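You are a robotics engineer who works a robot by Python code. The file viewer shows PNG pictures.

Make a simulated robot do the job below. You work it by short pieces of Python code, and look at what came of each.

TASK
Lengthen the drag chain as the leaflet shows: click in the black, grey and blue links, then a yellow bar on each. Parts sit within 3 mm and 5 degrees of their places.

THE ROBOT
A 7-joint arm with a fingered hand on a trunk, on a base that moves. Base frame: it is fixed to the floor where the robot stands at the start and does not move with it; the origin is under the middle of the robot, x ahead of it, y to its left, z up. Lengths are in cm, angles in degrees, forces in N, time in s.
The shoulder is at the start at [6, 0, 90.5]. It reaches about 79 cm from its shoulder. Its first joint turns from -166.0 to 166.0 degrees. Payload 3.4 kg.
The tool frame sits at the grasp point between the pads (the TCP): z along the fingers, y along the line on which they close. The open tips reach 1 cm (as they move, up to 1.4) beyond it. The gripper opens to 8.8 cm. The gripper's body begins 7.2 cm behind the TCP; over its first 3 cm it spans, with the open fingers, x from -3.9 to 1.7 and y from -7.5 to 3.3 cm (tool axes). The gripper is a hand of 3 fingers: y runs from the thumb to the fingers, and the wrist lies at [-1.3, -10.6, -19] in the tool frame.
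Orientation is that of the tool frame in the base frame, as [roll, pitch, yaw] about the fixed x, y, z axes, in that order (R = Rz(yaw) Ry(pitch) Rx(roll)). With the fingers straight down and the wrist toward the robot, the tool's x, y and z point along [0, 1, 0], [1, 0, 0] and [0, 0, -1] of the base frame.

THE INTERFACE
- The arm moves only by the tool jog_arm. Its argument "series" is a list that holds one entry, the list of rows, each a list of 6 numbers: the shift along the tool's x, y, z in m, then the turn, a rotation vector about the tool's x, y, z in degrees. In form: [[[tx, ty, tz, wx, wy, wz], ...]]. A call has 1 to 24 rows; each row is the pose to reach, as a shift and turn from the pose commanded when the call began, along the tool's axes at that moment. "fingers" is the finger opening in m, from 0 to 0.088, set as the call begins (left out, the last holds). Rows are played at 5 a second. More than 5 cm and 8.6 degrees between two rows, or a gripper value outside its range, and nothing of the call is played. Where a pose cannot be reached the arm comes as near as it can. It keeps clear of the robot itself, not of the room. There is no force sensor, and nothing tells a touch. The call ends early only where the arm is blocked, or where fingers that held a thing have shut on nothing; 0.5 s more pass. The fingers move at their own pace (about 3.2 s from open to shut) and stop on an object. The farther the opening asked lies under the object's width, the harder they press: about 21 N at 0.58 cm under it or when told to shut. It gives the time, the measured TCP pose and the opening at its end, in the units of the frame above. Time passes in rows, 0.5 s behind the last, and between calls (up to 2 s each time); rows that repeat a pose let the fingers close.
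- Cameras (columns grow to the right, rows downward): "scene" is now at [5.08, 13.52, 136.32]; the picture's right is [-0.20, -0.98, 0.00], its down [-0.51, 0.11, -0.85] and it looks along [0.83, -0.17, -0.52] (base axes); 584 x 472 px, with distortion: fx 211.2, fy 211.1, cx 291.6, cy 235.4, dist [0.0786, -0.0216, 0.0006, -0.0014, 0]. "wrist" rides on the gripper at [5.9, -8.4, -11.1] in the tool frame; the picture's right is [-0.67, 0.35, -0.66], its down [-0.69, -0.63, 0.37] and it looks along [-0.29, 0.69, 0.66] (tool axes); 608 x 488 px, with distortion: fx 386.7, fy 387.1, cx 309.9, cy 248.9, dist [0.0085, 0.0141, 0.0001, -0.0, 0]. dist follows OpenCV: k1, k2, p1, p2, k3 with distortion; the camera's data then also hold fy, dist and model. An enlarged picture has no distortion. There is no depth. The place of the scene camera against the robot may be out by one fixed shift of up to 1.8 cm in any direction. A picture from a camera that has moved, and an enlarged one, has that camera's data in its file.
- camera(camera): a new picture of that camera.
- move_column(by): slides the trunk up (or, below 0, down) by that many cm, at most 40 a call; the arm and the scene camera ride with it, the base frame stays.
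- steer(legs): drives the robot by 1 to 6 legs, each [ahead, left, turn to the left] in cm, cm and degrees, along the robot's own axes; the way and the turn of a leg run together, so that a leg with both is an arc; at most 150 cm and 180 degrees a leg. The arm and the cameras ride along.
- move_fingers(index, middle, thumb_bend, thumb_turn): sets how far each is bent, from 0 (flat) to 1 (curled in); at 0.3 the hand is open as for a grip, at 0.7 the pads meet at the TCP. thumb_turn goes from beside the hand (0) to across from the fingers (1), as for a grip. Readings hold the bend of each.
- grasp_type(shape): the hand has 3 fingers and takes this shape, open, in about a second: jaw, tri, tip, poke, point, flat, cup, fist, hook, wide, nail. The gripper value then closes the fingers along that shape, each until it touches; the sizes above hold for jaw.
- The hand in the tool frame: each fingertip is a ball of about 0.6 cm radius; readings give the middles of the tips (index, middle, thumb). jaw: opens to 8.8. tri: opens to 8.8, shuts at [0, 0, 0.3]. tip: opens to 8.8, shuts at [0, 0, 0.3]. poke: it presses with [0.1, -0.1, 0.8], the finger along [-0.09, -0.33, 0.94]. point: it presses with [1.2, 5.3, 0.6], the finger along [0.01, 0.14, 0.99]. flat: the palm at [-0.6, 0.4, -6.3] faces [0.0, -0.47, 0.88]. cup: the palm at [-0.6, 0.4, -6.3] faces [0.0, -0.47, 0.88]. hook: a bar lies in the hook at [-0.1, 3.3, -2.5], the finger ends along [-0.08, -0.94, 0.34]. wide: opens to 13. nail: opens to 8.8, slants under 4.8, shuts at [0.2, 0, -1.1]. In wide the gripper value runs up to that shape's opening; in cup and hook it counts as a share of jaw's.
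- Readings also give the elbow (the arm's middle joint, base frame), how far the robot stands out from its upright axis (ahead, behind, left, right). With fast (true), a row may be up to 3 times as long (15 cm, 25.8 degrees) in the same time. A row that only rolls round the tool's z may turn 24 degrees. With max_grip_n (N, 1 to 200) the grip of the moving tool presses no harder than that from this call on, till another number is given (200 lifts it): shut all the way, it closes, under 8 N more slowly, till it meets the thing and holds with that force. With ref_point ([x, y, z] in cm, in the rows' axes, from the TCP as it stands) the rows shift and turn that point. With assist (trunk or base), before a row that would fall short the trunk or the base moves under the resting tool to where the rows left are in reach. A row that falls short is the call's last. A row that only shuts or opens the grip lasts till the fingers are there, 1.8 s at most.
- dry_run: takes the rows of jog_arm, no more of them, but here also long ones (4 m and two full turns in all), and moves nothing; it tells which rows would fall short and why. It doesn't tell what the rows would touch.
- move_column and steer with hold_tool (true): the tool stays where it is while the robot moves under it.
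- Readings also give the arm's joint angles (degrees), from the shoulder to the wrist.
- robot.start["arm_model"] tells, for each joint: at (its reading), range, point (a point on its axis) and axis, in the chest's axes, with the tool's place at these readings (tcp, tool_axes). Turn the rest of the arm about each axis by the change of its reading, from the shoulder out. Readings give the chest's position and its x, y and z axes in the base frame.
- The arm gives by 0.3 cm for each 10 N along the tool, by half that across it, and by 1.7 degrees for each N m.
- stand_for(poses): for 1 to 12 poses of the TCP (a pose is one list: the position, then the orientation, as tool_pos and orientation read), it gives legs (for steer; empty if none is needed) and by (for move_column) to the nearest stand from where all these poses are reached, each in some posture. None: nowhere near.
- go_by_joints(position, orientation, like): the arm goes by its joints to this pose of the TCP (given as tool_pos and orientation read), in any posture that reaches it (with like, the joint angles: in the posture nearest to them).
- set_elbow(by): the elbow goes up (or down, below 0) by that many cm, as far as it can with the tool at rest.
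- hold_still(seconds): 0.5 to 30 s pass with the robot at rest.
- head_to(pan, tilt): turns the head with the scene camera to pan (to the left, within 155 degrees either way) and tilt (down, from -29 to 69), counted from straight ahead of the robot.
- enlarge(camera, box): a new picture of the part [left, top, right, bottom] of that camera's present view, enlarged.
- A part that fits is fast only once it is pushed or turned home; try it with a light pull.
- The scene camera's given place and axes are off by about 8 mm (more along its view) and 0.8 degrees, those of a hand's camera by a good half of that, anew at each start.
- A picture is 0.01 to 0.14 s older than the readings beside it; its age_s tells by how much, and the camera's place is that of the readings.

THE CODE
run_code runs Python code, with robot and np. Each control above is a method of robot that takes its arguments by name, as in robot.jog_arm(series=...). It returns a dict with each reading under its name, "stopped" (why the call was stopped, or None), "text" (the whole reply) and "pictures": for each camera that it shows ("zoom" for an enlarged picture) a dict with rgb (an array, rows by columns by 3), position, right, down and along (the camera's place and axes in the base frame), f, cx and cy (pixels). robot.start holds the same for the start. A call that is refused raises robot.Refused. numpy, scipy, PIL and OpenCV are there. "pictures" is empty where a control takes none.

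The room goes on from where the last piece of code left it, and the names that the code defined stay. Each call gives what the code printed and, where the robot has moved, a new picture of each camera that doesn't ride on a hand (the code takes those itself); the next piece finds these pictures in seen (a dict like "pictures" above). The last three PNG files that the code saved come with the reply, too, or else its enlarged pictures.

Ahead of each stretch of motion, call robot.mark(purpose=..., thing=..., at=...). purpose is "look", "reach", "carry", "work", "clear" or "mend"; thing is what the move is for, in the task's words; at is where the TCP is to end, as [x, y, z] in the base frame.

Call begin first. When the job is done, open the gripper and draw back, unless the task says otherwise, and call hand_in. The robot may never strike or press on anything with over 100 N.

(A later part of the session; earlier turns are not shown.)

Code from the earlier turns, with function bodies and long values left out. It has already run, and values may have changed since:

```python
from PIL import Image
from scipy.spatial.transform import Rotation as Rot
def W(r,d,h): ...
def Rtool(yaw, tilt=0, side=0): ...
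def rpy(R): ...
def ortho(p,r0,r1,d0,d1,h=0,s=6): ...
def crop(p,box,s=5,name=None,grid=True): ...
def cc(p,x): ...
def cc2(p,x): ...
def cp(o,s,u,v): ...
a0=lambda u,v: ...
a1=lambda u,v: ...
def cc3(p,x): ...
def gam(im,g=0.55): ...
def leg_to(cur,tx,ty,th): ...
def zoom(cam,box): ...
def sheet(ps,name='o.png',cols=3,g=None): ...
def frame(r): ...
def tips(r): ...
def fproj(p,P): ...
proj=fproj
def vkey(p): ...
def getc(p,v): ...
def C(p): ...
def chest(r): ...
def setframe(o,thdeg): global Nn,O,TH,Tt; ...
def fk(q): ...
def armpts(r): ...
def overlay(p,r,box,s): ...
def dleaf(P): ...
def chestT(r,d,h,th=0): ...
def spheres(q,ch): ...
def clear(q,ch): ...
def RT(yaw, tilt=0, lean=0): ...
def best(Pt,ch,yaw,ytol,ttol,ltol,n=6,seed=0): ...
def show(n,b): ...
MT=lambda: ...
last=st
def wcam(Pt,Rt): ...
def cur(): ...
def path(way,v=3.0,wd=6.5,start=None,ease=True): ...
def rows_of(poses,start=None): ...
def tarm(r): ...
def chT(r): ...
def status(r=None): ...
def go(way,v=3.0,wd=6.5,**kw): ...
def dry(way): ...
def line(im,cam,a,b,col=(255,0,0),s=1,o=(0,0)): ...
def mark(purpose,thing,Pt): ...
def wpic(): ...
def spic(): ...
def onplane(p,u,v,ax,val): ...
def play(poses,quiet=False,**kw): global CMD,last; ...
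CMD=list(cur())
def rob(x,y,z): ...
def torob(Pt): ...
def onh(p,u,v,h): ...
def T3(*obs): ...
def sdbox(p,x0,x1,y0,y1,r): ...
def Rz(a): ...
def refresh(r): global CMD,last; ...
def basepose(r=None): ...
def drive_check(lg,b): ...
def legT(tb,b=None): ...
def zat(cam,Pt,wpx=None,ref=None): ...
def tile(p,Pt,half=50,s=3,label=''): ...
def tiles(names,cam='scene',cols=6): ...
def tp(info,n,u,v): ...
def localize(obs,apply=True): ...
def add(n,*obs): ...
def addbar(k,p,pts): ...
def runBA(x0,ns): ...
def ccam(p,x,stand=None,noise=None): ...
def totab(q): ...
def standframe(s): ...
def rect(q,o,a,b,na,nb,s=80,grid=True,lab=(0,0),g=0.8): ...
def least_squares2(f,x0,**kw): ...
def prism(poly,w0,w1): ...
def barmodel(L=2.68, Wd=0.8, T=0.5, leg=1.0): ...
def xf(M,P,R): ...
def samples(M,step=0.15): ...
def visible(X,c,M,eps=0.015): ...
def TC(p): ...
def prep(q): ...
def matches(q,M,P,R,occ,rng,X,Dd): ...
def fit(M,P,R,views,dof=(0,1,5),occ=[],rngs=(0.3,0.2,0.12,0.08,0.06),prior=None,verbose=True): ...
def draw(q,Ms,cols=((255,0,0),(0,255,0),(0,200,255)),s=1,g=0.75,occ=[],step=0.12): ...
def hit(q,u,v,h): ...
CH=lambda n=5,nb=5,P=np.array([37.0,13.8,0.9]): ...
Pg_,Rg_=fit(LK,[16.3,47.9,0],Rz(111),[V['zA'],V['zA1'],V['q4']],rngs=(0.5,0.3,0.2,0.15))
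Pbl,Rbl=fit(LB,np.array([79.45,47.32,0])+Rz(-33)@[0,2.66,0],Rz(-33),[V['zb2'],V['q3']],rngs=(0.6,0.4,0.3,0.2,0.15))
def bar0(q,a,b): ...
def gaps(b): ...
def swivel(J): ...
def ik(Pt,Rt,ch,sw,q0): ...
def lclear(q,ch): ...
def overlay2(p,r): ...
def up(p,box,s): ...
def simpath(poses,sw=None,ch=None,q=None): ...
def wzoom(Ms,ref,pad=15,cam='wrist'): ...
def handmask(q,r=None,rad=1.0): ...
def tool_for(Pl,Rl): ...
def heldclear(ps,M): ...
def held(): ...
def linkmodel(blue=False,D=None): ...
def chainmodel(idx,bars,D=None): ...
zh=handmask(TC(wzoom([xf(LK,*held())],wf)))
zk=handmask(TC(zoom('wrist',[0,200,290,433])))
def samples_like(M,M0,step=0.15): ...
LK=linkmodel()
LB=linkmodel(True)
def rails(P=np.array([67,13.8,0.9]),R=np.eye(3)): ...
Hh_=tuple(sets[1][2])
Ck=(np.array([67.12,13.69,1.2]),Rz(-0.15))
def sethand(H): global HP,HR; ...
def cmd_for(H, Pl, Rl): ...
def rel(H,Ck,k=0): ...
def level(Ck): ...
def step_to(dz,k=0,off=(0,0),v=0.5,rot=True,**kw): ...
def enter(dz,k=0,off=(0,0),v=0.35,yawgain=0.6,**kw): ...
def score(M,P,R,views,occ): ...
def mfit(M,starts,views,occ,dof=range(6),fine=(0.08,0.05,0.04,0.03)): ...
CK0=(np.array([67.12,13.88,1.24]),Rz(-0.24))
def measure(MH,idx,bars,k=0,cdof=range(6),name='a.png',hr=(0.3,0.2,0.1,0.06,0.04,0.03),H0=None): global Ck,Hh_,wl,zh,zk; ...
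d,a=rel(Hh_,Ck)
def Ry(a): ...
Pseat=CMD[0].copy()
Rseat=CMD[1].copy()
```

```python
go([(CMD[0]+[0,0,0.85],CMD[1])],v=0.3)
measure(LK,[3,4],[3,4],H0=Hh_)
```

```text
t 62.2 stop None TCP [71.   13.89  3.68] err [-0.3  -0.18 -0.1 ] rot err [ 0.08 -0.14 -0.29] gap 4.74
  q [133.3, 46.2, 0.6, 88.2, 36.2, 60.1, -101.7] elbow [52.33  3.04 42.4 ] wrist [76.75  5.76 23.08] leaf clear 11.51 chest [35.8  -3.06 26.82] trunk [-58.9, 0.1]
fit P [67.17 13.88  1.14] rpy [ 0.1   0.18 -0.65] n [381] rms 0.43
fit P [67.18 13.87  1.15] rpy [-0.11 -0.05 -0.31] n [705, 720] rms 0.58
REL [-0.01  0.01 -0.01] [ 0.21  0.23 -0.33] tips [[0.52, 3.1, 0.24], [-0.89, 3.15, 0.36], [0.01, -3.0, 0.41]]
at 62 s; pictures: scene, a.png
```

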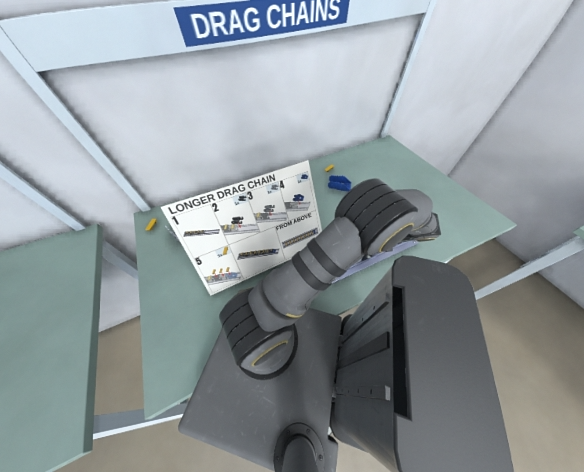

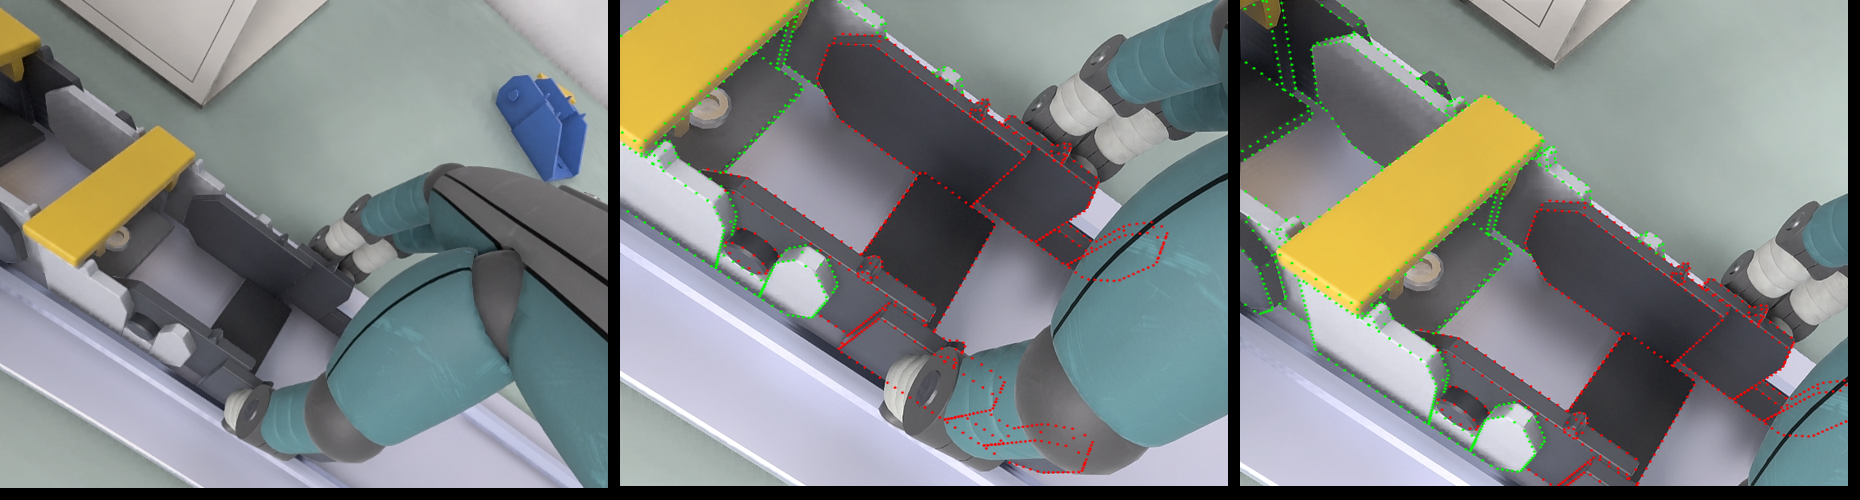

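```python
BLK=rel(Hh_,Ck); chN=chT(last)
yg=rpy(Rg_)[2]; Gg=Pg_+Rg_@[3.9,0,0]
for yaw,q0 in ((yg,[30,60,0,60,40,55,-120]),(yg-180,[20,60,0,60,-40,60,130])):
  for tilt,hc in ((0,3.0),(-8,2.75)):
    for lean in (-15,-10,-5,0,5):
        R=RT(yaw,tilt,lean); Pt=Gg+[0,0,hc]-0.25*R[:,2]; o=[]
        for sw in (15,0,-15):
            q,e=ik(Pt,R,chN,sw,np.array(q0,float)); o.append(lclear(q,chN))
        print(round(yaw),tilt,lean,np.array(o),round(e,2),q.round(0))
```

```text
109 0 -15 [0.91 1.23 1.11] 0.0 [  54.   60.   17.   68.   31.   55. -129.]
109 0 -10 [1.02 1.34 1.18] 0.0 [  52.   63.   17.   61.   27.   61. -122.]
109 0 -5 [0.63 0.94 0.81] 0.0 [  50.   68.   16.   52.   24.   68. -115.]
109 0 0 [-0.48 -0.21 -0.36] 0.0 [  48.   74.   16.   40.   22.   77. -109.]
109 0 5 [-3.23 -3.25 -3.37] 0.08 [  44.   88.   20.   14.   15.   91. -101.]
109 -8 -15 [1.21 1.57 1.49] 0.0 [  52.   56.   18.   72.   23.   48. -122.]
109 -8 -10 [1.48 1.84 1.78] 0.0 [  50.   60.   17.   65.   19.   55. -115.]
109 -8 -5 [1.33 1.68 1.59] 0.0 [  48.   64.   17.   56.   16.   63. -110.]
109 -8 0 [0.54 0.85 0.73] 0.0 [  46.   70.   16.   45.   14.   72. -105.]
109 -8 5 [-1.86 -1.7  -1.81] 0.0 [  43.   80.   15.   26.   13.   84. -100.]
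-71 0 -15 [2.68 2.33 1.71] 0.19 [ 23.  88.  18.  14. -52.  99.  97.]
-71 0 -10 [4.8  3.49 2.06] 0.0 [ 26.  75.  15.  38. -49.  89. 108.]
-71 0 -5 [5.67 4.24 2.61] 0.0 [ 27.  68.  16.  50. -51.  81. 115.]
-71 0 0 [6.11 4.62 2.96] 0.0 [ 29.  64.  17.  60. -54.  75. 123.]
-71 0 5 [6.29 4.78 3.06] 0.0 [ 30.  60.  17.  67. -57.  70. 130.]
-71 -8 -15 [ 1.28  0.71 -0.05] 0.13 [ 26.  87.  22.  14. -49.  98.  95.]
-71 -8 -10 [3.39 2.26 0.97] 0.0 [ 29.  73.  16.  40. -43.  85. 105.]
-71 -8 -5 [4.28 3.09 1.76] 0.0 [ 31.  66.  16.  53. -45.  77. 112.]
-71 -8 0 [4.62 3.4  2.07] 0.0 [ 32.  61.  17.  62. -47.  70. 118.]
-71 -8 5 [4.62 3.37 2.  ] 0.0 [ 33.  57.  18.  70. -51.  64. 125.]
at 62 s; pictures: none, as the robot has not moved
```

```python
def tipclear(ps,half=4.6):
    X=np.array([[0.5,half,0.3],[-0.9,half,0.3],[0,-half,0.2],[0,half+.5,-3],[0,-half,-3]]); print('tips to leaflet %.1f'%(min(dleaf(X@R.T+P).min() for P,R in ps)-0.8))
RG=RT(yg,-8,-10); PG=Gg+[0,0,2.75]-0.25*RG[:,2]
S0=(CMD[0]+[0,0,-0.2],CMD[1])
way=[(S0[0]+[0,0,6],CMD[1]),(np.array([67,19,22.]),RT(12,-8,10)),(np.array([50,35,35.]),RT(55,-8,0)),(np.array([26,48,34.]),RT(95,-8,-6)),(np.array([16,51.5,21.]),RT(yg,-8,-10)),(PG+[0,0,7],RG)]
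ps=path(way,v=4.4,wd=7.5,start=S0); print(len(ps)); simpath(ps,sw=-10); tipclear(ps)
mark('clear','black link',S0[0]+[0,0,6])
play([S0]*2,fingers=0.076)
assert last['finger_gap']>6.3
mark('reach','grey link',PG)
play(ps); print(swivel(tarm(last)))
wg=wpic(); q=handmask(TC(wzoom([xf(LK,Pg_,Rg_)],wg,pad=30)))
Pg2,Rg2=mfit(LK,[(Pg_+[a,b,0.3],Rg_) for a in (-.3,0,.3) for b in (-.3,0,.3)],[q],[],fine=(0.15,0.08,0.05,0.04))
sheet([wg,draw(q,[xf(LK,Pg2,Rg2)],step=.2)],'a.png')
```

```text
27
min leaf clearance 6.08, max ik err 0.00 end q [  47.   51.   13.   65.   23.   62. -113.]
tips to leaflet 5.6
t 63.1 stop None TCP [71.25 13.79  3.52] err [-0.05 -0.29 -0.06] rot err [ 0.08 -0.24 -0.39] gap 6.32
  q [133.4, 46.4, 0.6, 88.0, 36.3, 60.1, -101.7] elbow [52.39  2.99 42.36] wrist [76.81  5.66 23.04] leaf clear 11.62 chest [35.8  -3.09 26.85] trunk [-58.9, 0.1]
t 70.1 stop None TCP [15.31 51.51 10.03] err [ 0.17 -0.17  0.04] rot err [-0.13  0.06 -0.4 ] gap 7.71
  q [58.1, 54.5, 31.6, 65.6, 5.8, 60.0, -104.9] elbow [32.98 23.82 39.51] wrist [23.29 52.01 30.12] leaf clear 5.67 chest [35.62 -3.08 26.74] trunk [-58.9, 0.1]
-25.311116141109515
fit P [16.81 48.02  0.37] rpy [  0.06  -0.06 108.92] n [738] rms 0.51
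at 70 s; pictures: scene, a.png
```

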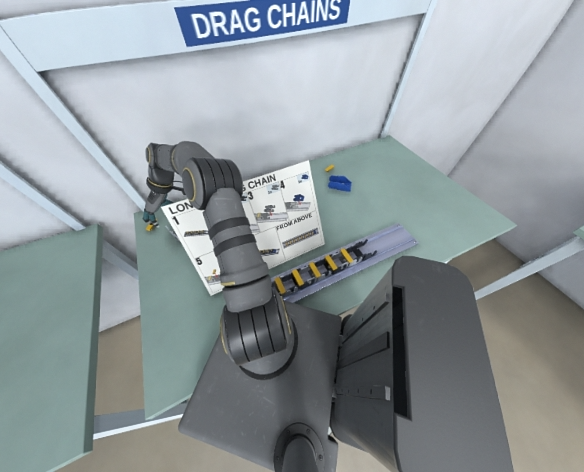

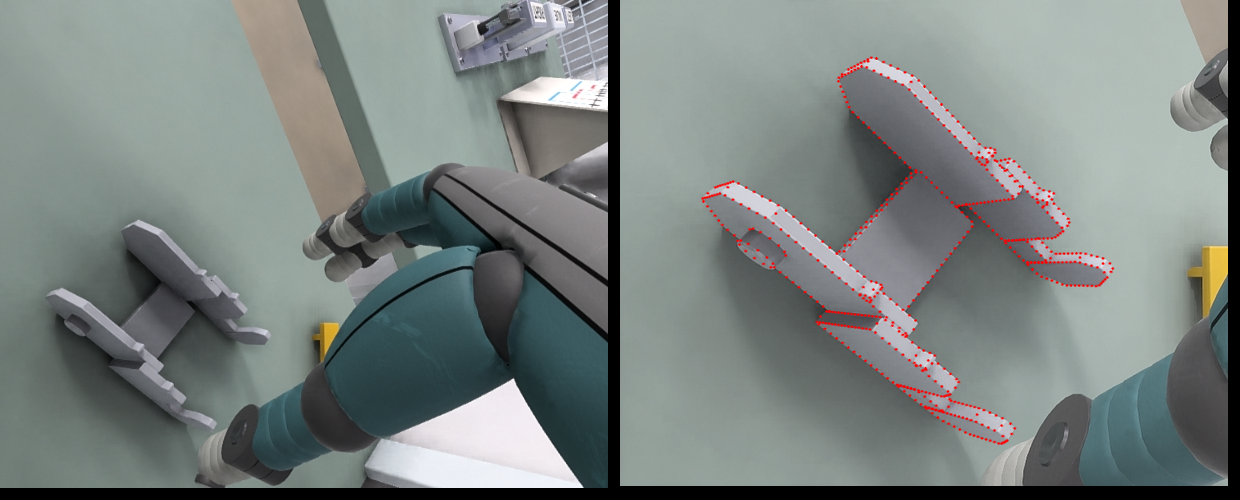

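```python
def tips_in(H): P_,R_=cur(); return np.array([H[1].T@(P_+R_@np.array(t)-H[0]) for t in last['fingertips']])
yg=rpy(Rg2)[2]; RG=RT(yg,-8,-10); PG=Pg2+Rg2@[3.85,0,2.38]-0.25*RG[:,2]
err=cur()[0]-CMD[0]
ps=path([(PG-err,RG)],v=1.2); qq=simpath([(PG,RG)]); assert lclear(qq,chT(last))>1.0
play(ps)
wg=wpic(); q=handmask(TC(wzoom([xf(LK,Pg2,Rg2)],wg,pad=20)))
Hg=fit(LK,Pg2,Rg2,[q],dof=range(6),rngs=(0.3,0.2,0.1,0.06,0.04)); print(tips_in(Hg))
sheet([wg,draw(q,[xf(LK,*Hg)],step=.2)],'a.png')
```

```text
min leaf clearance 1.44, max ik err 0.00 end q [  57.   62.   29.   66.    6.   53. -109.]
t 72.0 stop None TCP [15.41 51.61  2.97] err [ 0.03 -0.18  0.02] rot err [-0.13  0.06 -0.15] gap 7.71
  q [57.3, 62.7, 30.3, 64.7, 4.8, 53.7, -108.4] elbow [32.95 25.43 36.08] wrist [23.34 52.21 23.14] leaf clear 1.35 chest [35.62 -3.07 26.74] trunk [-58.9, 0.1]
fit P [16.69 48.11  0.5 ] rpy [ -0.06   0.02 108.83] n [475] rms 0.49
[[ 3.37  4.44  1.54]
 [ 4.78  4.48  1.69]
 [ 3.69 -4.39  2.8 ]]
at 72 s; pictures: scene, a.png
```

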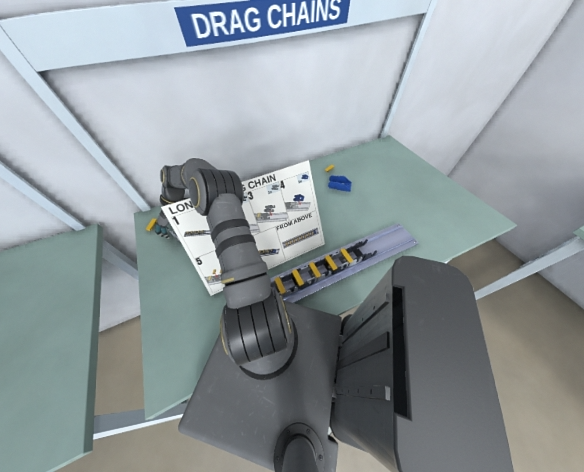

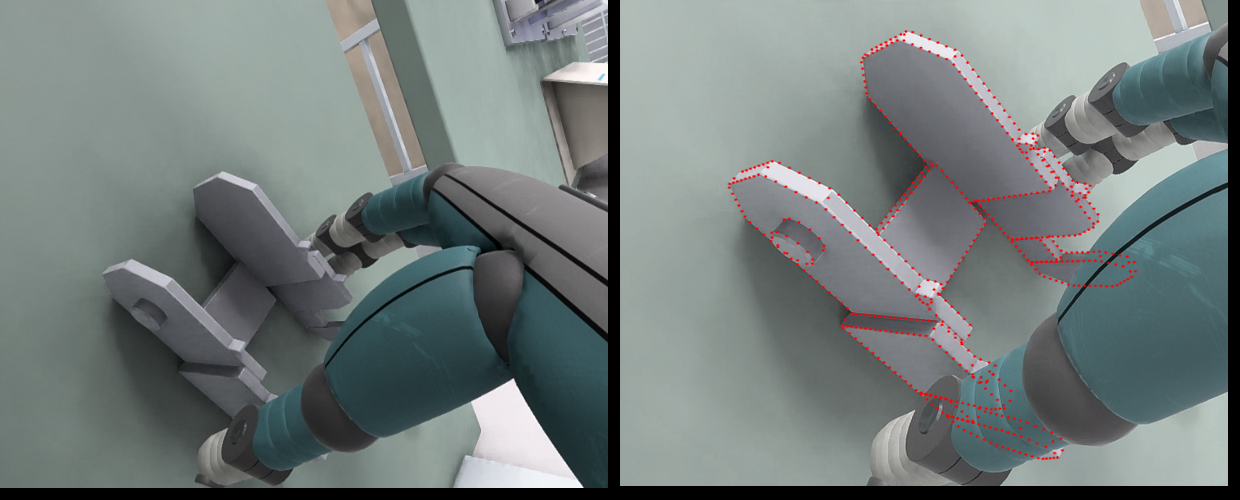

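```python
r=play([(CMD[0]+[0,0,0.25],RG)]*5,fingers=0.0,max_grip_n=15)
wg=wpic(); q=handmask(TC(wzoom([xf(LK,*Hg)],wg,pad=20)))
Hg=fit(LK,*Hg,[q],dof=range(6),rngs=(0.3,0.2,0.1,0.06,0.04)); print(tips_in(Hg),last['fingertips']); sethand(Hg)
sheet([wg,draw(q,[xf(LK,*Hg)],step=.2)],'a.png')
```

```text
t 73.5 stop None TCP [15.31 51.83  3.08] err [-0.07  0.04 -0.12] rot err [-0.13  0.06 -0.15] gap 5.61
  q [57.4, 62.5, 30.3, 64.8, 4.8, 53.8, -108.3] elbow [33.   25.39 36.17] wrist [23.42 52.2  23.27] leaf clear 1.43 chest [35.63 -3.07 26.74] trunk [-58.9, 0.1]
fit P [16.66 48.18 -0.1 ] rpy [ -2.93  -1.39 106.64] n [274] rms 0.61
[[ 3.5   2.93  2.45]
 [ 4.81  3.1   2.69]
 [ 4.07 -3.57  3.15]] [[0.47, 2.89, 0.34], [-0.86, 3.02, 0.29], [-0.01, -3.65, 0.27]]
at 73 s; pictures: scene, a.png
```

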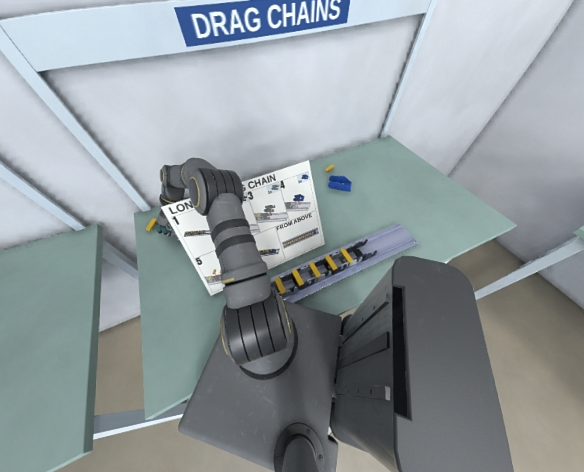

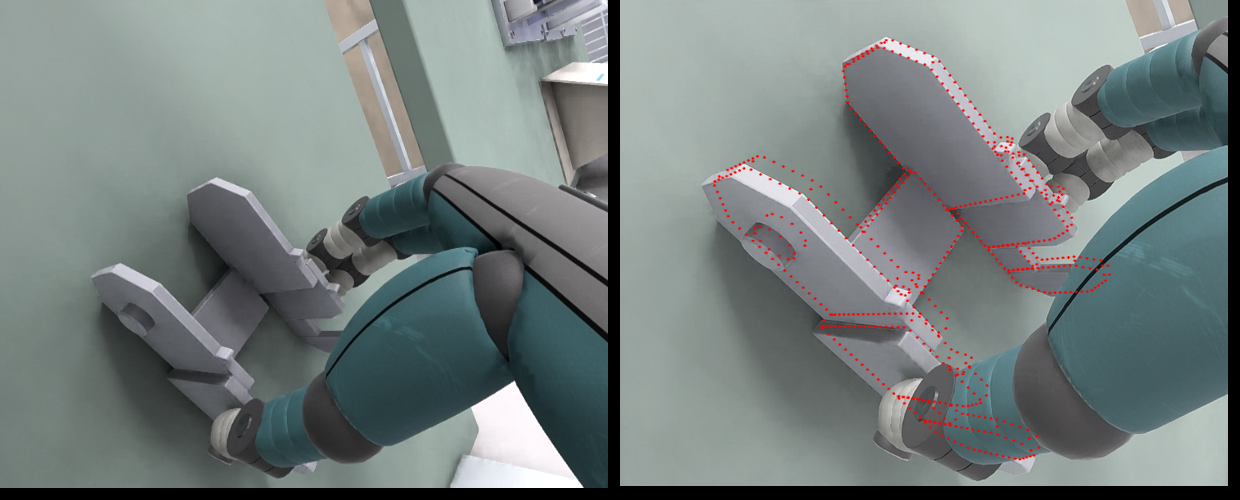

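```python
def starts(H,d=0.3): return [(H[0]+H[1]@[a,b,0],H[1]) for a in (0,-d,d) for b in (0,-d,d)]
wg=wpic(); q=handmask(TC(wzoom([xf(LK,Pg2,Rg2)],wg,pad=25)))
Hg=mfit(LK,starts((Pg2+[0,0,.1],Rg2)),[q],[],fine=(0.15,0.1,0.06,0.04,0.03)); print(tips_in(Hg)); sethand(Hg)
print(robot.dry_run(series=[[[0,0,0,0,0,0]]])['text'],np.array(tips(last)))
sheet([wg,draw(q,[xf(LK,*Hg)],step=.2)],'a.png')
```

```text
fit P [16.98 48.08  0.32] rpy [  0.01  -0.07 106.95] n [471] rms 0.50
[[ 3.65  3.31  1.95]
 [ 4.95  3.49  2.21]
 [ 4.17 -3.15  2.99]]
every row is in reach
fingertips at the last pose, as now bent (base frame): [[101.2, 15.1, 87.1], [102.1, 16.1, 87.4], [105.9, 10.6, 88.2]] [[101.34  15.21  87.04]
 [102.2   16.2   87.3 ]
 [106.03  10.73  88.07]]
at 73 s; pictures: scene, a.png
```

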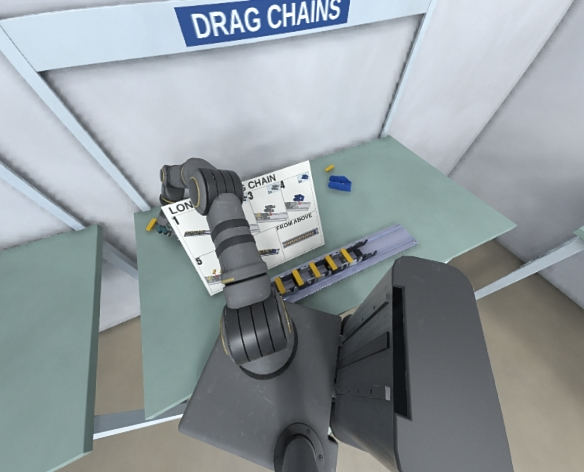

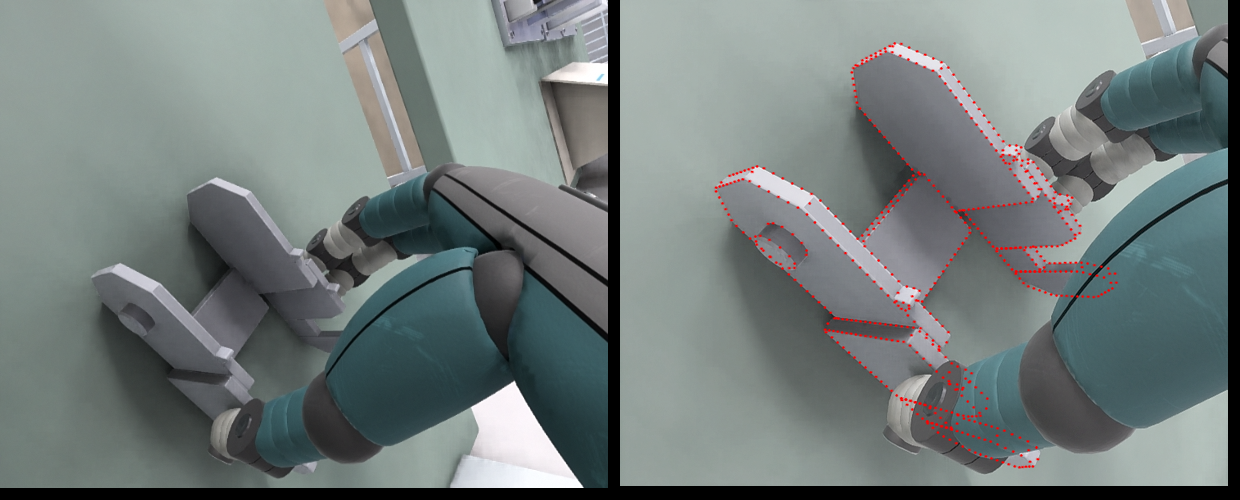

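```python
r=play([tuple(CMD)]*2); print(last['fingertips'])
assert last['finger_gap']<5.35
wg=wpic(); q=handmask(TC(wzoom([xf(LK,*Hg)],wg,pad=25)))
Hg=mfit(LK,starts(Hg),[q],[],fine=(0.15,0.1,0.06,0.04,0.03)); print(tips_in(Hg)); sethand(Hg)
Pi,Ri=tool_for(CK0[0]+CK0[1]@[6,0,5.2],CK0[1]); print(Pi)
way=[(CMD[0]+[0,0,4],RG),(np.array([16,51.8,22.]),RG),(np.array([26,49,36.]),RT(95,-8,-10)),(np.array([52,36,37.]),RT(55,-8,-10)),(np.array([73,19,23.]),RT(12,-8,-10)),(Pi+[0,0,4],Ri),(Pi,Ri)]
ps=path(way,v=4.3,wd=7); print(len(ps)); heldclear(ps,LK); simpath(ps[:12])
mark('carry','grey link',Pi-[0,0,5.2])
play(ps); print(swivel(tarm(last)))
measure(LK,[3,4,5],[3,4],k=1)
```

```text
t 74.2 stop None TCP [15.25 51.85  3.29] err [-0.13  0.06  0.09] rot err [-0.13  0.06 -0.15] gap 4.89
  q [57.2, 62.5, 30.3, 64.5, 4.8, 53.9, -108.2] elbow [32.92 25.4  36.16] wrist [23.3  52.26 23.4 ] leaf clear 1.50 chest [35.63 -3.07 26.74] trunk [-58.9, 0.1]
[[0.57, 2.71, 0.31], [-0.98, 2.77, 0.28], [-0.05, -3.4, 0.28]]
fit P [16.76 48.08  0.46] rpy [ -1.46  -0.02 106.7 ] n [459] rms 0.49
[[ 3.51  2.93  2.14]
 [ 5.03  3.04  2.43]
 [ 4.18 -3.12  2.95]]
[77.17 14.12  9.28]
30
held part to leaflet 5.9
min leaf clearance 2.29, max ik err 0.00 end q [ 91.  29.  50.  61.   6.  86. -85.]
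t 82.1 stop None TCP [77.08 13.97  9.22] err [-0.08 -0.15 -0.06] rot err [-0.09  0.13 -0.12] gap 4.79
  q [133.9, 35.0, 1.6, 94.1, 41.3, 46.6, -115.9] elbow [49.01  2.47 46.26] wrist [75.07  5.62 29.3 ] leaf clear 16.12 chest [35.87 -3.17 26.86] trunk [-58.9, 0.1]
-0.9422521381619298
fit P [73.04 13.58  6.52] rpy [-0.15  0.04 -0.4 ] n [443] rms 0.50
fit P [67.03 13.95  1.2 ] rpy [ 0.26  0.15 -0.63] n [694, 692] rms 0.63
REL [ 0.01 -0.27  5.34] [-0.41 -0.1   0.23] tips [[0.57, 2.71, 0.31], [-0.98, 2.77, 0.28], [-0.05, -3.4, 0.28]]
at 82 s; pictures: scene, a.png
```

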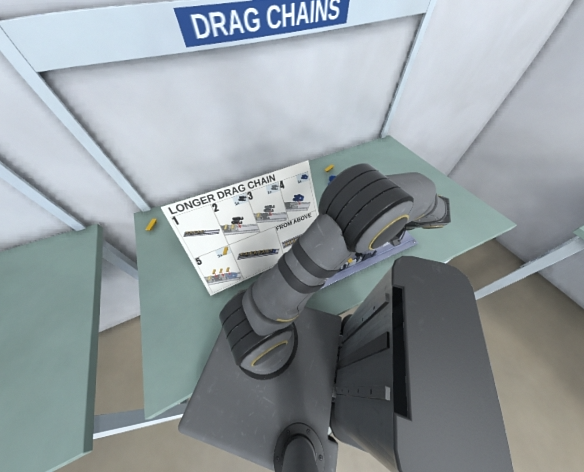

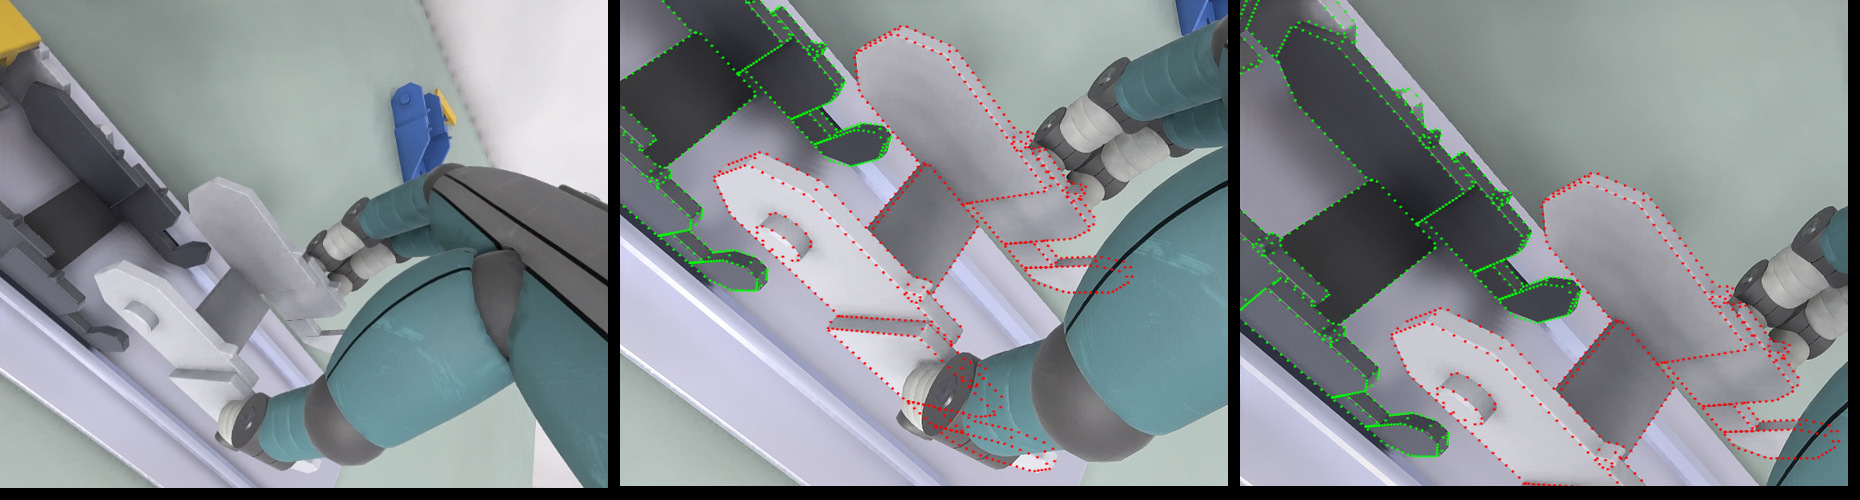

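```python
step_to(3.9,k=1,v=0.6)
measure(LK,[4,5],[4],k=1)
```

```text
move [-0.01  0.26 -1.45]
t 83.8 stop None TCP [76.99 14.25  8.01] err [-0.17 -0.14  0.18] rot err [-0.   -0.16  0.09] gap 4.79
  q [134.4, 36.8, 2.4, 94.2, 42.7, 44.8, -117.8] elbow [49.61  2.41 45.69] wrist [75.08  5.73 27.89] leaf clear 15.71 chest [35.87 -3.17 26.86] trunk [-58.9, 0.1]
fit P [73.11 13.93  5.14] rpy [ 0.23 -0.26 -0.38] n [458] rms 0.57
fit P [67.05 13.94  1.2 ] rpy [ 0.23  0.14 -0.45] n [673, 649] rms 0.64
REL [0.06 0.06 3.95] [ 0.   -0.39  0.07] tips [[0.57, 2.71, 0.31], [-0.98, 2.77, 0.28], [-0.05, -3.4, 0.28]]
at 84 s; pictures: scene, a.png
```

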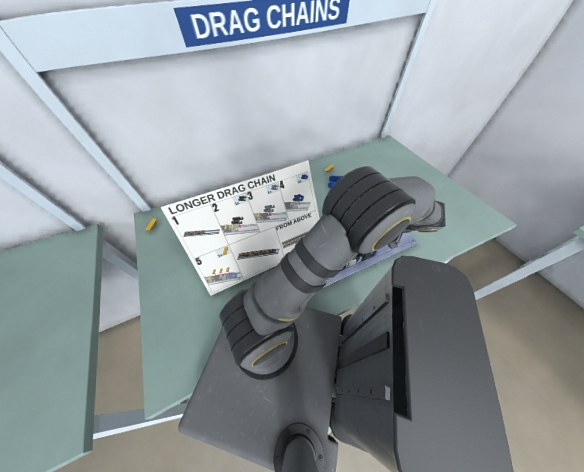

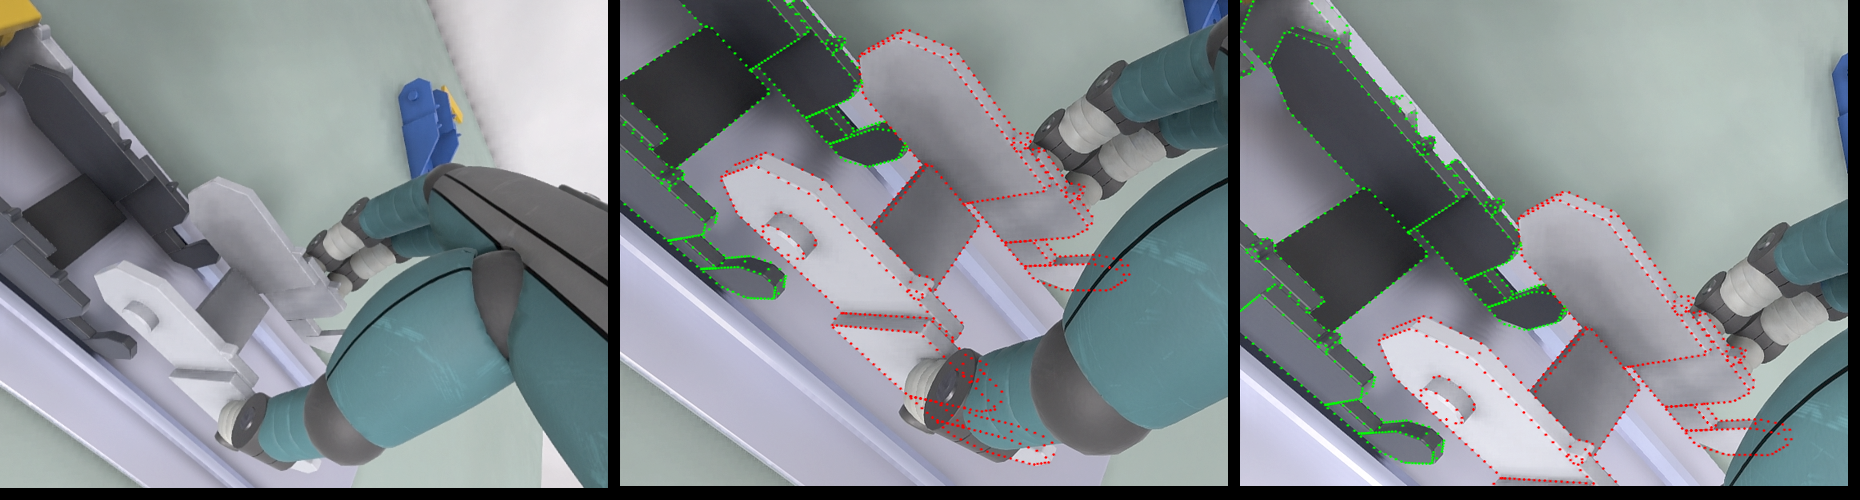

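```python
enter(3.0,k=1,off=(0,0.015),yawgain=0)
measure(LK,[4,5],[4],k=1)
```

```text
move [-0.07 -0.03 -0.95]
t 85.4 stop None TCP [77.03 14.07  6.88] err [-0.06 -0.29 -0.  ] rot err [-0.   -0.06 -0.01] gap 4.79
  q [134.8, 37.9, 2.7, 94.4, 43.3, 43.9, -119.1] elbow [49.97  2.34 45.34] wrist [75.04  5.61 26.96] leaf clear 15.45 chest [35.86 -3.16 26.86] trunk [-58.9, 0.1]
fit P [73.13 13.8   4.3 ] rpy [ 0.33  0.86 -0.94] n [441] rms 0.51
fit P [67.16 13.93  1.21] rpy [ 0.19  0.08 -0.58] n [654, 627] rms 0.63
REL [-0.04 -0.06  3.1 ] [ 0.14  0.78 -0.37] tips [[0.57, 2.71, 0.31], [-0.98, 2.77, 0.28], [-0.05, -3.4, 0.28]]
at 85 s; pictures: scene, a.png
```

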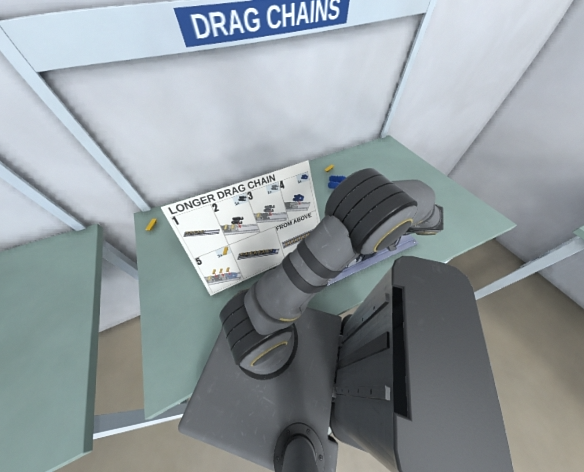

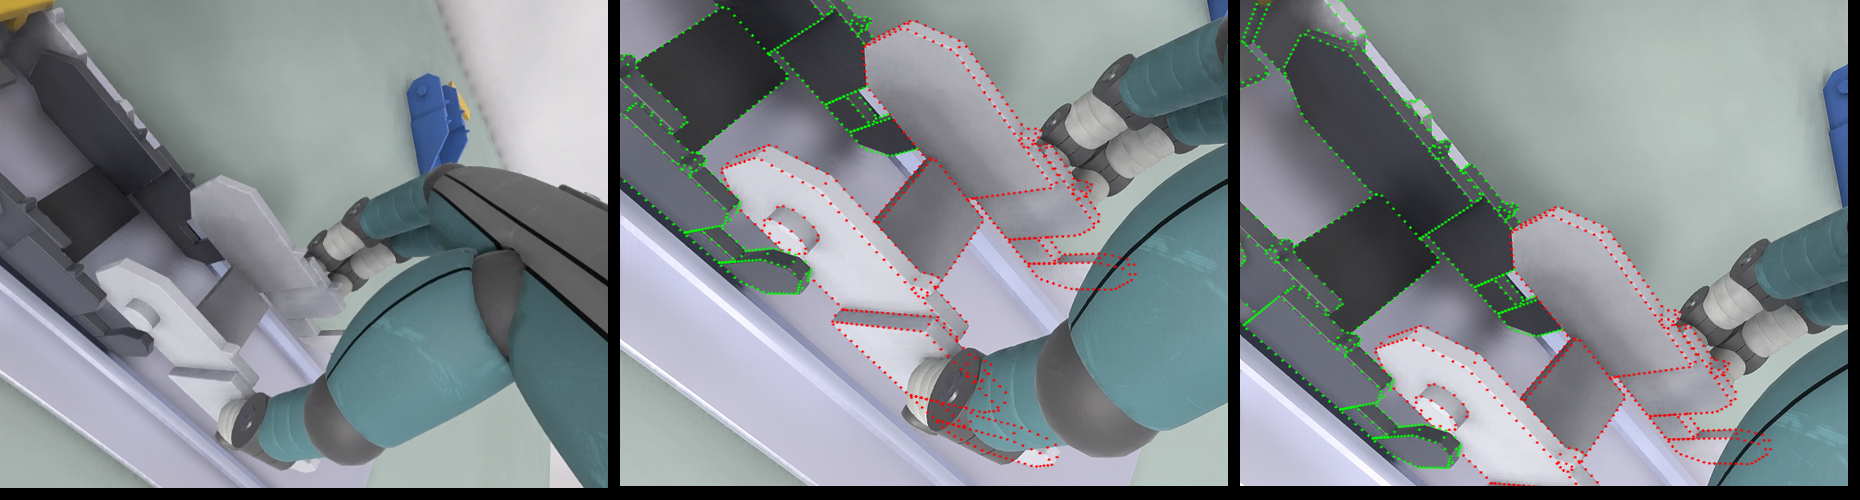

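```python
mark('work','grey link',CMD[0]-[0,0,3.1])
enter(0.0,k=1,off=(0,0.0),yawgain=0.5,v=0.45)
measure(LK,[4,5],[4],k=1)
```

```text
move [ 0.03  0.09 -3.1 ]
t 87.3 stop None TCP [77.05 14.21  3.98] err [-0.07 -0.23  0.2 ] rot err [-0.   -0.16 -0.09] gap 4.79
  q [135.5, 42.0, 3.7, 94.0, 45.0, 40.9, -122.2] elbow [51.25  2.24 43.97] wrist [75.06  5.67 24.02] leaf clear 14.66 chest [35.86 -3.17 26.87] trunk [-58.9, 0.1]
fit P [73.08 13.96  1.3 ] rpy [ 0.27  0.31 -0.43] n [392] rms 0.49
fit P [67.05 14.02  1.18] rpy [ 0.28  0.26 -0.45] n [605, 571] rms 0.69
REL [ 0.03 -0.01  0.14] [-0.01  0.05  0.02] tips [[0.57, 2.71, 0.31], [-0.98, 2.77, 0.28], [-0.05, -3.4, 0.28]]
at 87 s; pictures: scene, a.png
```

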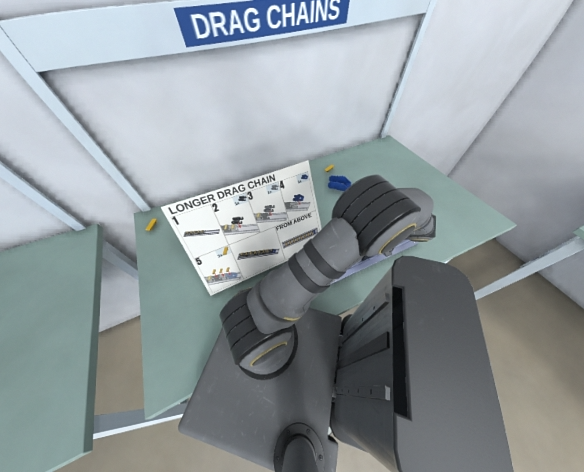

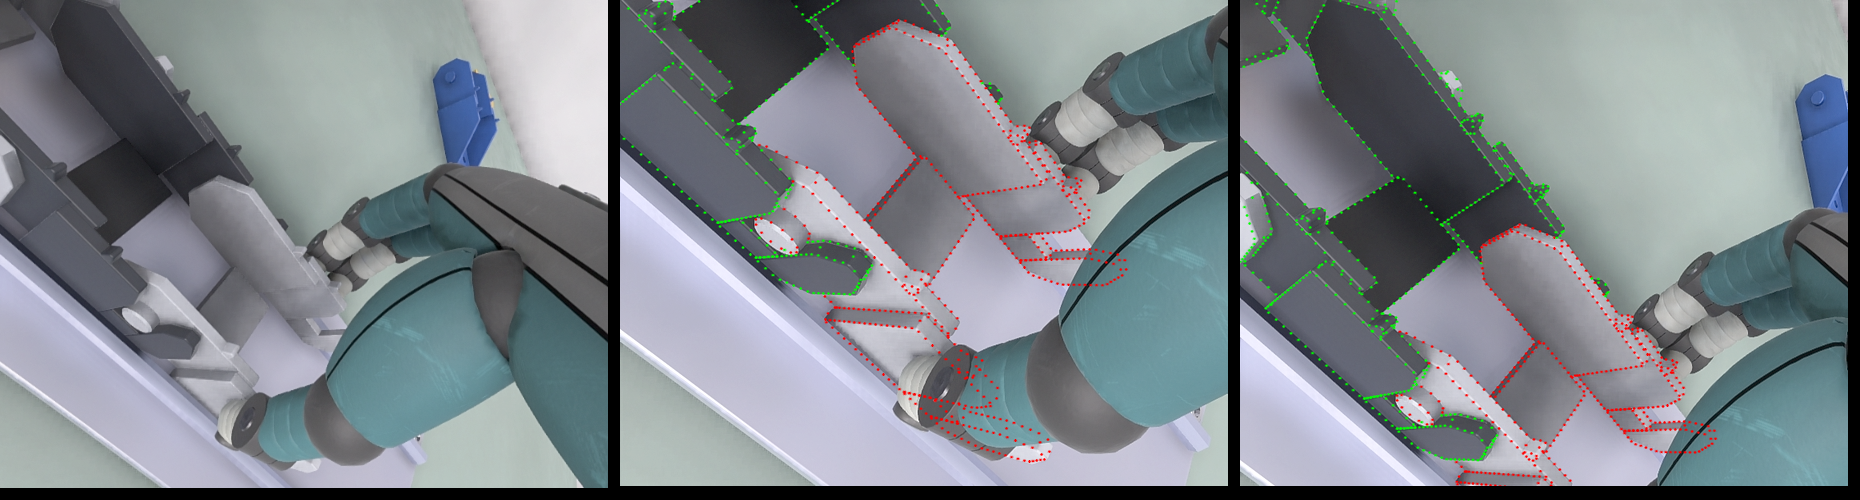

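```python
go([(CMD[0]+[0,0,-0.6],Ry(-1.0)@CMD[1])],v=0.22)
measure(LK,[4,5],[4],k=1,H0=Hh_,name='b.png')
assert rel(Hh_,Ck,1)[0][2]<0.07
go([(CMD[0]+[0,0,0.88],CMD[1])],v=0.3)
measure(LK,[4,5],[4],k=1,H0=Hh_)
```

```text
t 88.6 stop None TCP [77.06 14.18  3.7 ] err [-0.06 -0.26  0.52] rot err [-0.17 -0.07 -0.43] gap 4.77
  q [135.7, 42.0, 4.3, 94.9, 45.8, 39.2, -123.5] elbow [51.05  2.09 43.96] wrist [74.54  5.75 23.67] leaf clear 14.33 chest [35.68 -3.28 26.85] trunk [-58.9, 0.1]
fit P [72.92 13.91  1.3 ] rpy [ 0.24 -0.06 -0.37] n [382] rms 0.47
fit P [66.92 13.99  1.31] rpy [ 0.35  0.25 -0.53] n [613, 585] rms 0.69
REL [-0.01 -0.02  0.02] [-0.1  -0.31  0.16] tips [[0.44, 2.68, 0.27], [-0.99, 2.74, 0.27], [-0.1, -3.44, 0.19]]
t 89.8 stop None TCP [76.96 14.24  4.01] err [-0.16 -0.2  -0.05] rot err [-0.08  0.24 -0.21] gap 4.72
  q [135.7, 41.6, 4.1, 95.0, 45.5, 39.8, -123.1] elbow [51.13  2.22 44.09] wrist [74.72  5.77 23.9 ] leaf clear 14.44 chest [35.86 -3.14 26.86] trunk [-58.9, 0.1]
fit P [72.99 13.9   1.23] rpy [ 0.2  -0.31 -0.53] n [401] rms 0.50
fit P [66.99 13.99  1.21] rpy [ 0.32  0.09 -0.59] n [620, 596] rms 0.70
REL [-0.01 -0.03  0.03] [-0.12 -0.4   0.06] tips [[0.5, 2.69, 0.35], [-0.99, 2.74, 0.27], [-0.01, -3.38, 0.19]]
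at 90 s; pictures: scene, b.png, a.png
```

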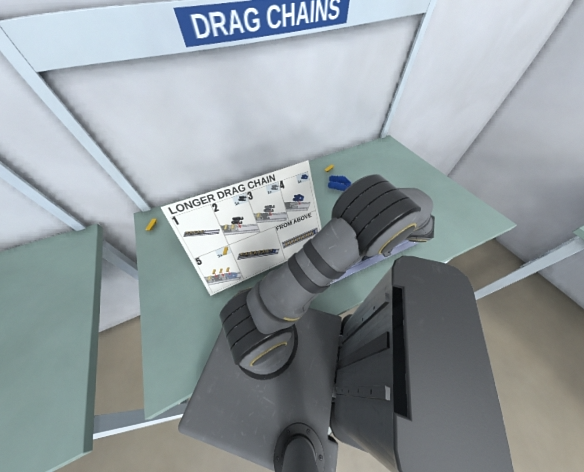

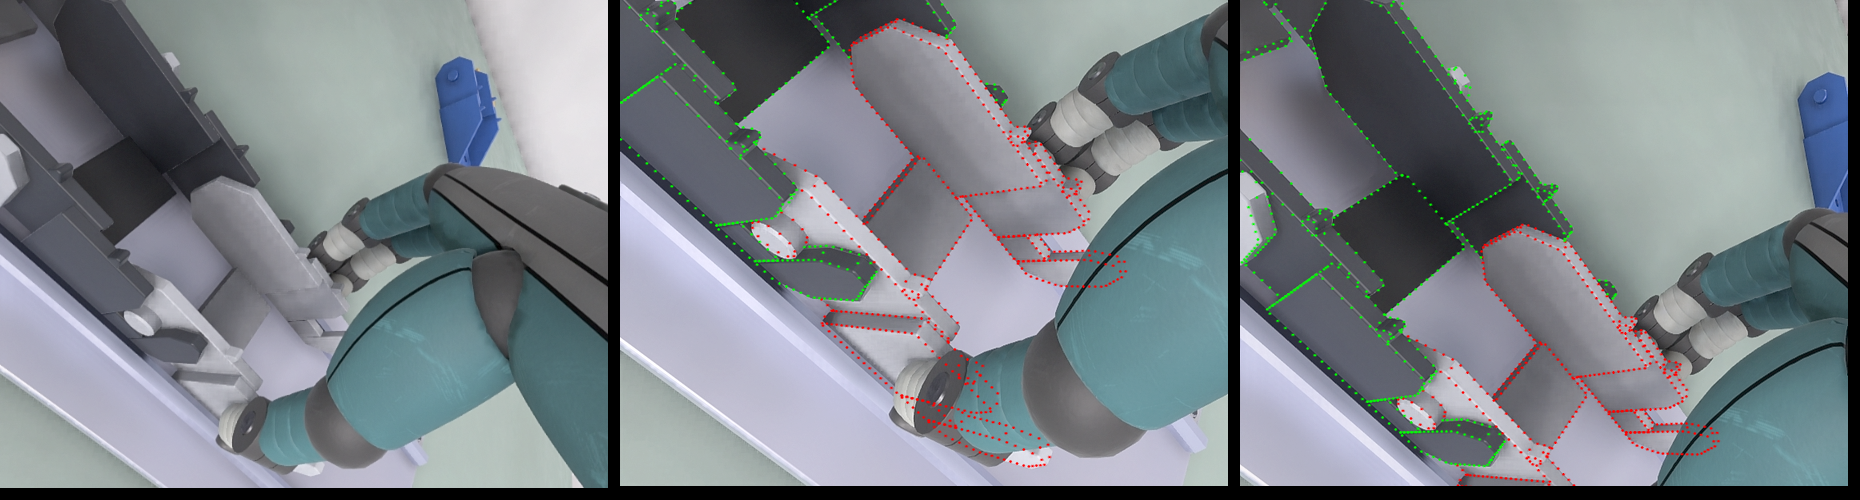

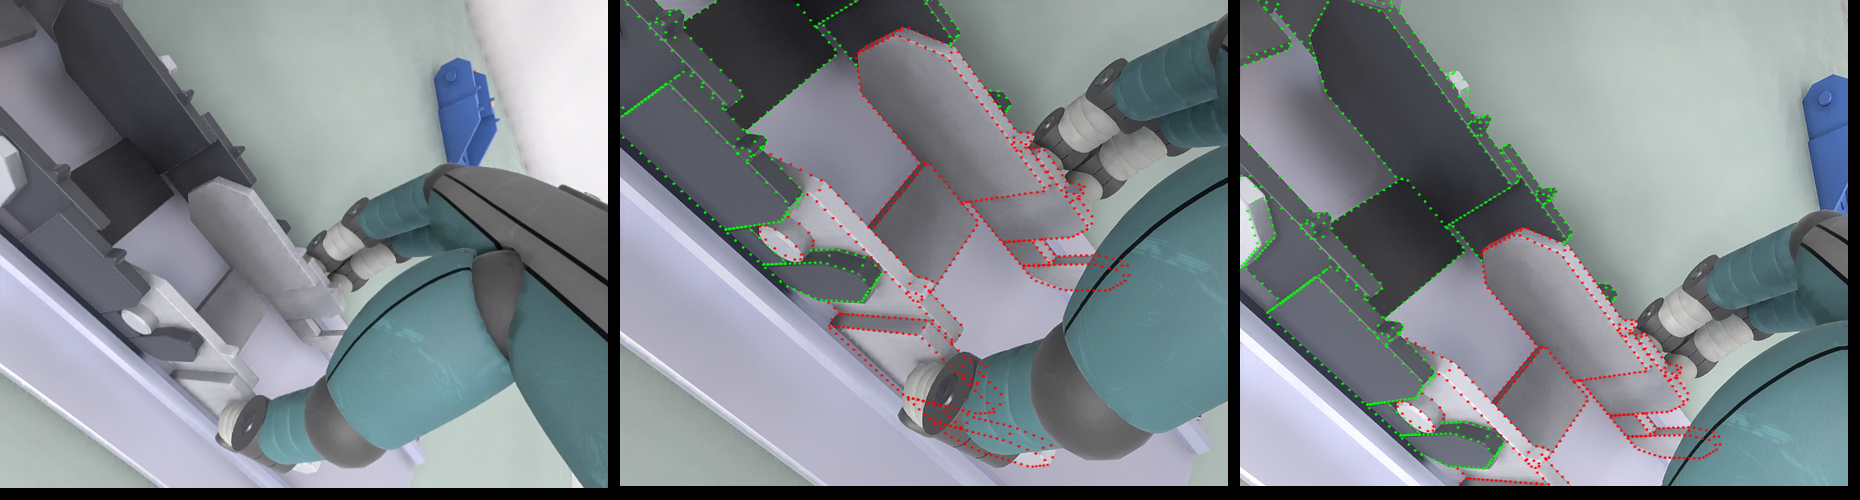

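```python
chN=chT(last)
zbl=handmask(TC(wzoom([xf(LB,Pbl,Rbl)],wl,pad=15)))
Hb=mfit(LB,starts((Pbl+[0,0,.3],Rbl),0.4),[zbl],[],dof=(0,1,2,5),fine=(0.15,0.1,0.06))
Image.fromarray(draw(zbl,[xf(LB,*Hb)],step=.2)).save('a.png')
ybl=-38.3
for tilt in (6,8,10,12):
  for lean in (0,-6,-12):
    R=RT(ybl,tilt,lean); Pt=Pbl+Rbl@[3.9,-0.9,2.7]-0.25*R[:,2]
    q,e=ik(Pt,R,chN,-10,np.array([100,70,10,50,0,40,-20.])); J=spheres(q,chN)[3]; print(tilt,lean,round(e,2),q.round(0),round(lclear(q,chN),1),'L %.1f'%np.linalg.norm(J[5]-J[1]))
for yaw in (-31.6,58.4):
 for tilt in (-8,0,10):
  for lean in ((5,12,20) if yaw<0 else (-15,-22,-30)):
    R=RT(yaw,tilt,lean); Pt=np.array([6.3,59.6,1.9])-0.25*R[:,2]; o=[]
    for sw in (20,0,-25):
        q,e=ik(Pt,R,chN,sw,np.array([30,70,10,50,0,40,-yaw])); o.append(lclear(q,chN))
    print('bar1',yaw,tilt,lean,np.array(o),round(e,2),q.round(0))
```

```text
fit P [81.11 49.28  0.56] rpy [  0.     0.   -38.68] n [294] rms 0.56
6 0 0.14 [103.  89.  13.  14.   1.  36. -22.] 5.5 L 57.5
6 -6 0.0 [102.  85.  10.  22.  -4.  31. -17.] 4.5 L 57.4
6 -12 0.0 [101.  81.  10.  29. -17.  27.  -8.] 3.4 L 57.0
8 0 0.0 [104.  84.  10.  24.   8.  29. -25.] 6.0 L 57.3
8 -6 0.0 [103.  80.  10.  31.  -3.  24. -18.] 5.0 L 56.8
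8 -12 0.0 [102.  78.  10.  36. -18.  21.  -7.] 3.7 L 56.5
10 0 0.0 [105.  80.  10.  33.  12.  23. -29.] 6.3 L 56.8
10 -6 0.0 [104.  77.  10.  37.  -1.  19. -20.] 5.1 L 56.3
10 -12 0.0 [102.  76.  10.  41. -20.  16.  -6.] 3.9 L 56.0
12 0 0.0 [106.  77.  10.  38.  17.  19. -35.] 6.4 L 56.3
12 -6 0.0 [104.  75.  10.  42.   2.  15. -24.] 5.2 L 55.8
12 -12 0.0 [103.  74.  10.  44. -21.  12.  -4.] 4.0 L 55.5
bar1 -31.6 -8 5 [3.82 2.51 0.73] 0.0 [ 27.  82.  25.  26. -54.  60.  77.]
bar1 -31.6 -8 12 [ 4.28  2.47 -0.05] 0.0 [ 33.  72.  26.  47. -59.  47.  89.]
bar1 -31.6 -8 20 [ 3.57  1.66 -0.76] 0.0 [ 38.  67.  27.  60. -66.  36. 100.]
bar1 -31.6 0 5 [6.26 4.38 1.71] 0.0 [ 28.  77.  26.  40. -68.  56.  91.]
bar1 -31.6 0 12 [6.08 3.96 0.88] 0.0 [ 32.  70.  26.  54. -74.  48. 104.]
bar1 -31.6 0 20 [ 5.26  3.   -0.24] 0.0 [ 37.  66.  27.  64. -83.  39. 118.]
bar1 -31.6 10 5 [8.37 6.19 2.99] 0.0 [ 27.  75.  26.  47. -83.  58. 106.]
bar1 -31.6 10 12 [8.08 5.69 2.12] 0.0 [ 30.  71.  26.  58. -89.  52. 119.]
bar1 -31.6 10 20 [7.37 4.9  1.12] 0.0 [ 33.  67.  27.  67. -99.  47. 134.]
bar1 58.4 -8 -15 [ 1.56  0.26 -0.91] 0.0 [ 38.  73.  26.  46. -25.  34. -32.]
bar1 58.4 -8 -22 [ 3.    1.32 -0.73] 0.0 [ 38.  69.  27.  54. -43.  27. -18.]
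bar1 58.4 -8 -30 [ 4.43  2.36 -0.51] 0.0 [ 37.  67.  27.  61. -68.  25.   4.]
bar1 58.4 0 -15 [ 0.59 -0.4  -0.74] 0.0 [ 43.  68.  27.  57. -16.  21. -42.]
bar1 58.4 0 -22 [ 1.61 -0.03 -1.14] 0.0 [ 42.  66.  27.  64. -40.  15. -21.]
bar1 58.4 0 -30 [ 2.82  0.65 -1.91] 0.0 [ 42.  64.  28.  70. -86.  14.  20.]
bar1 58.4 10 -15 [-1.27 -1.43 -1.48] 0.0 [ 48.  66.  27.  66.  26.  11. -85.]
bar1 58.4 10 -22 [-0.52 -2.02 -1.99] 0.0 [  47.   65.   27.   71.   42.    3. -106.]
bar1 58.4 10 -30 [ 0.6  -1.84 -2.84] 0.0 [ 46.  63.  28.  76.  10.  -7. -78.]
at 90 s; pictures: a.png
```

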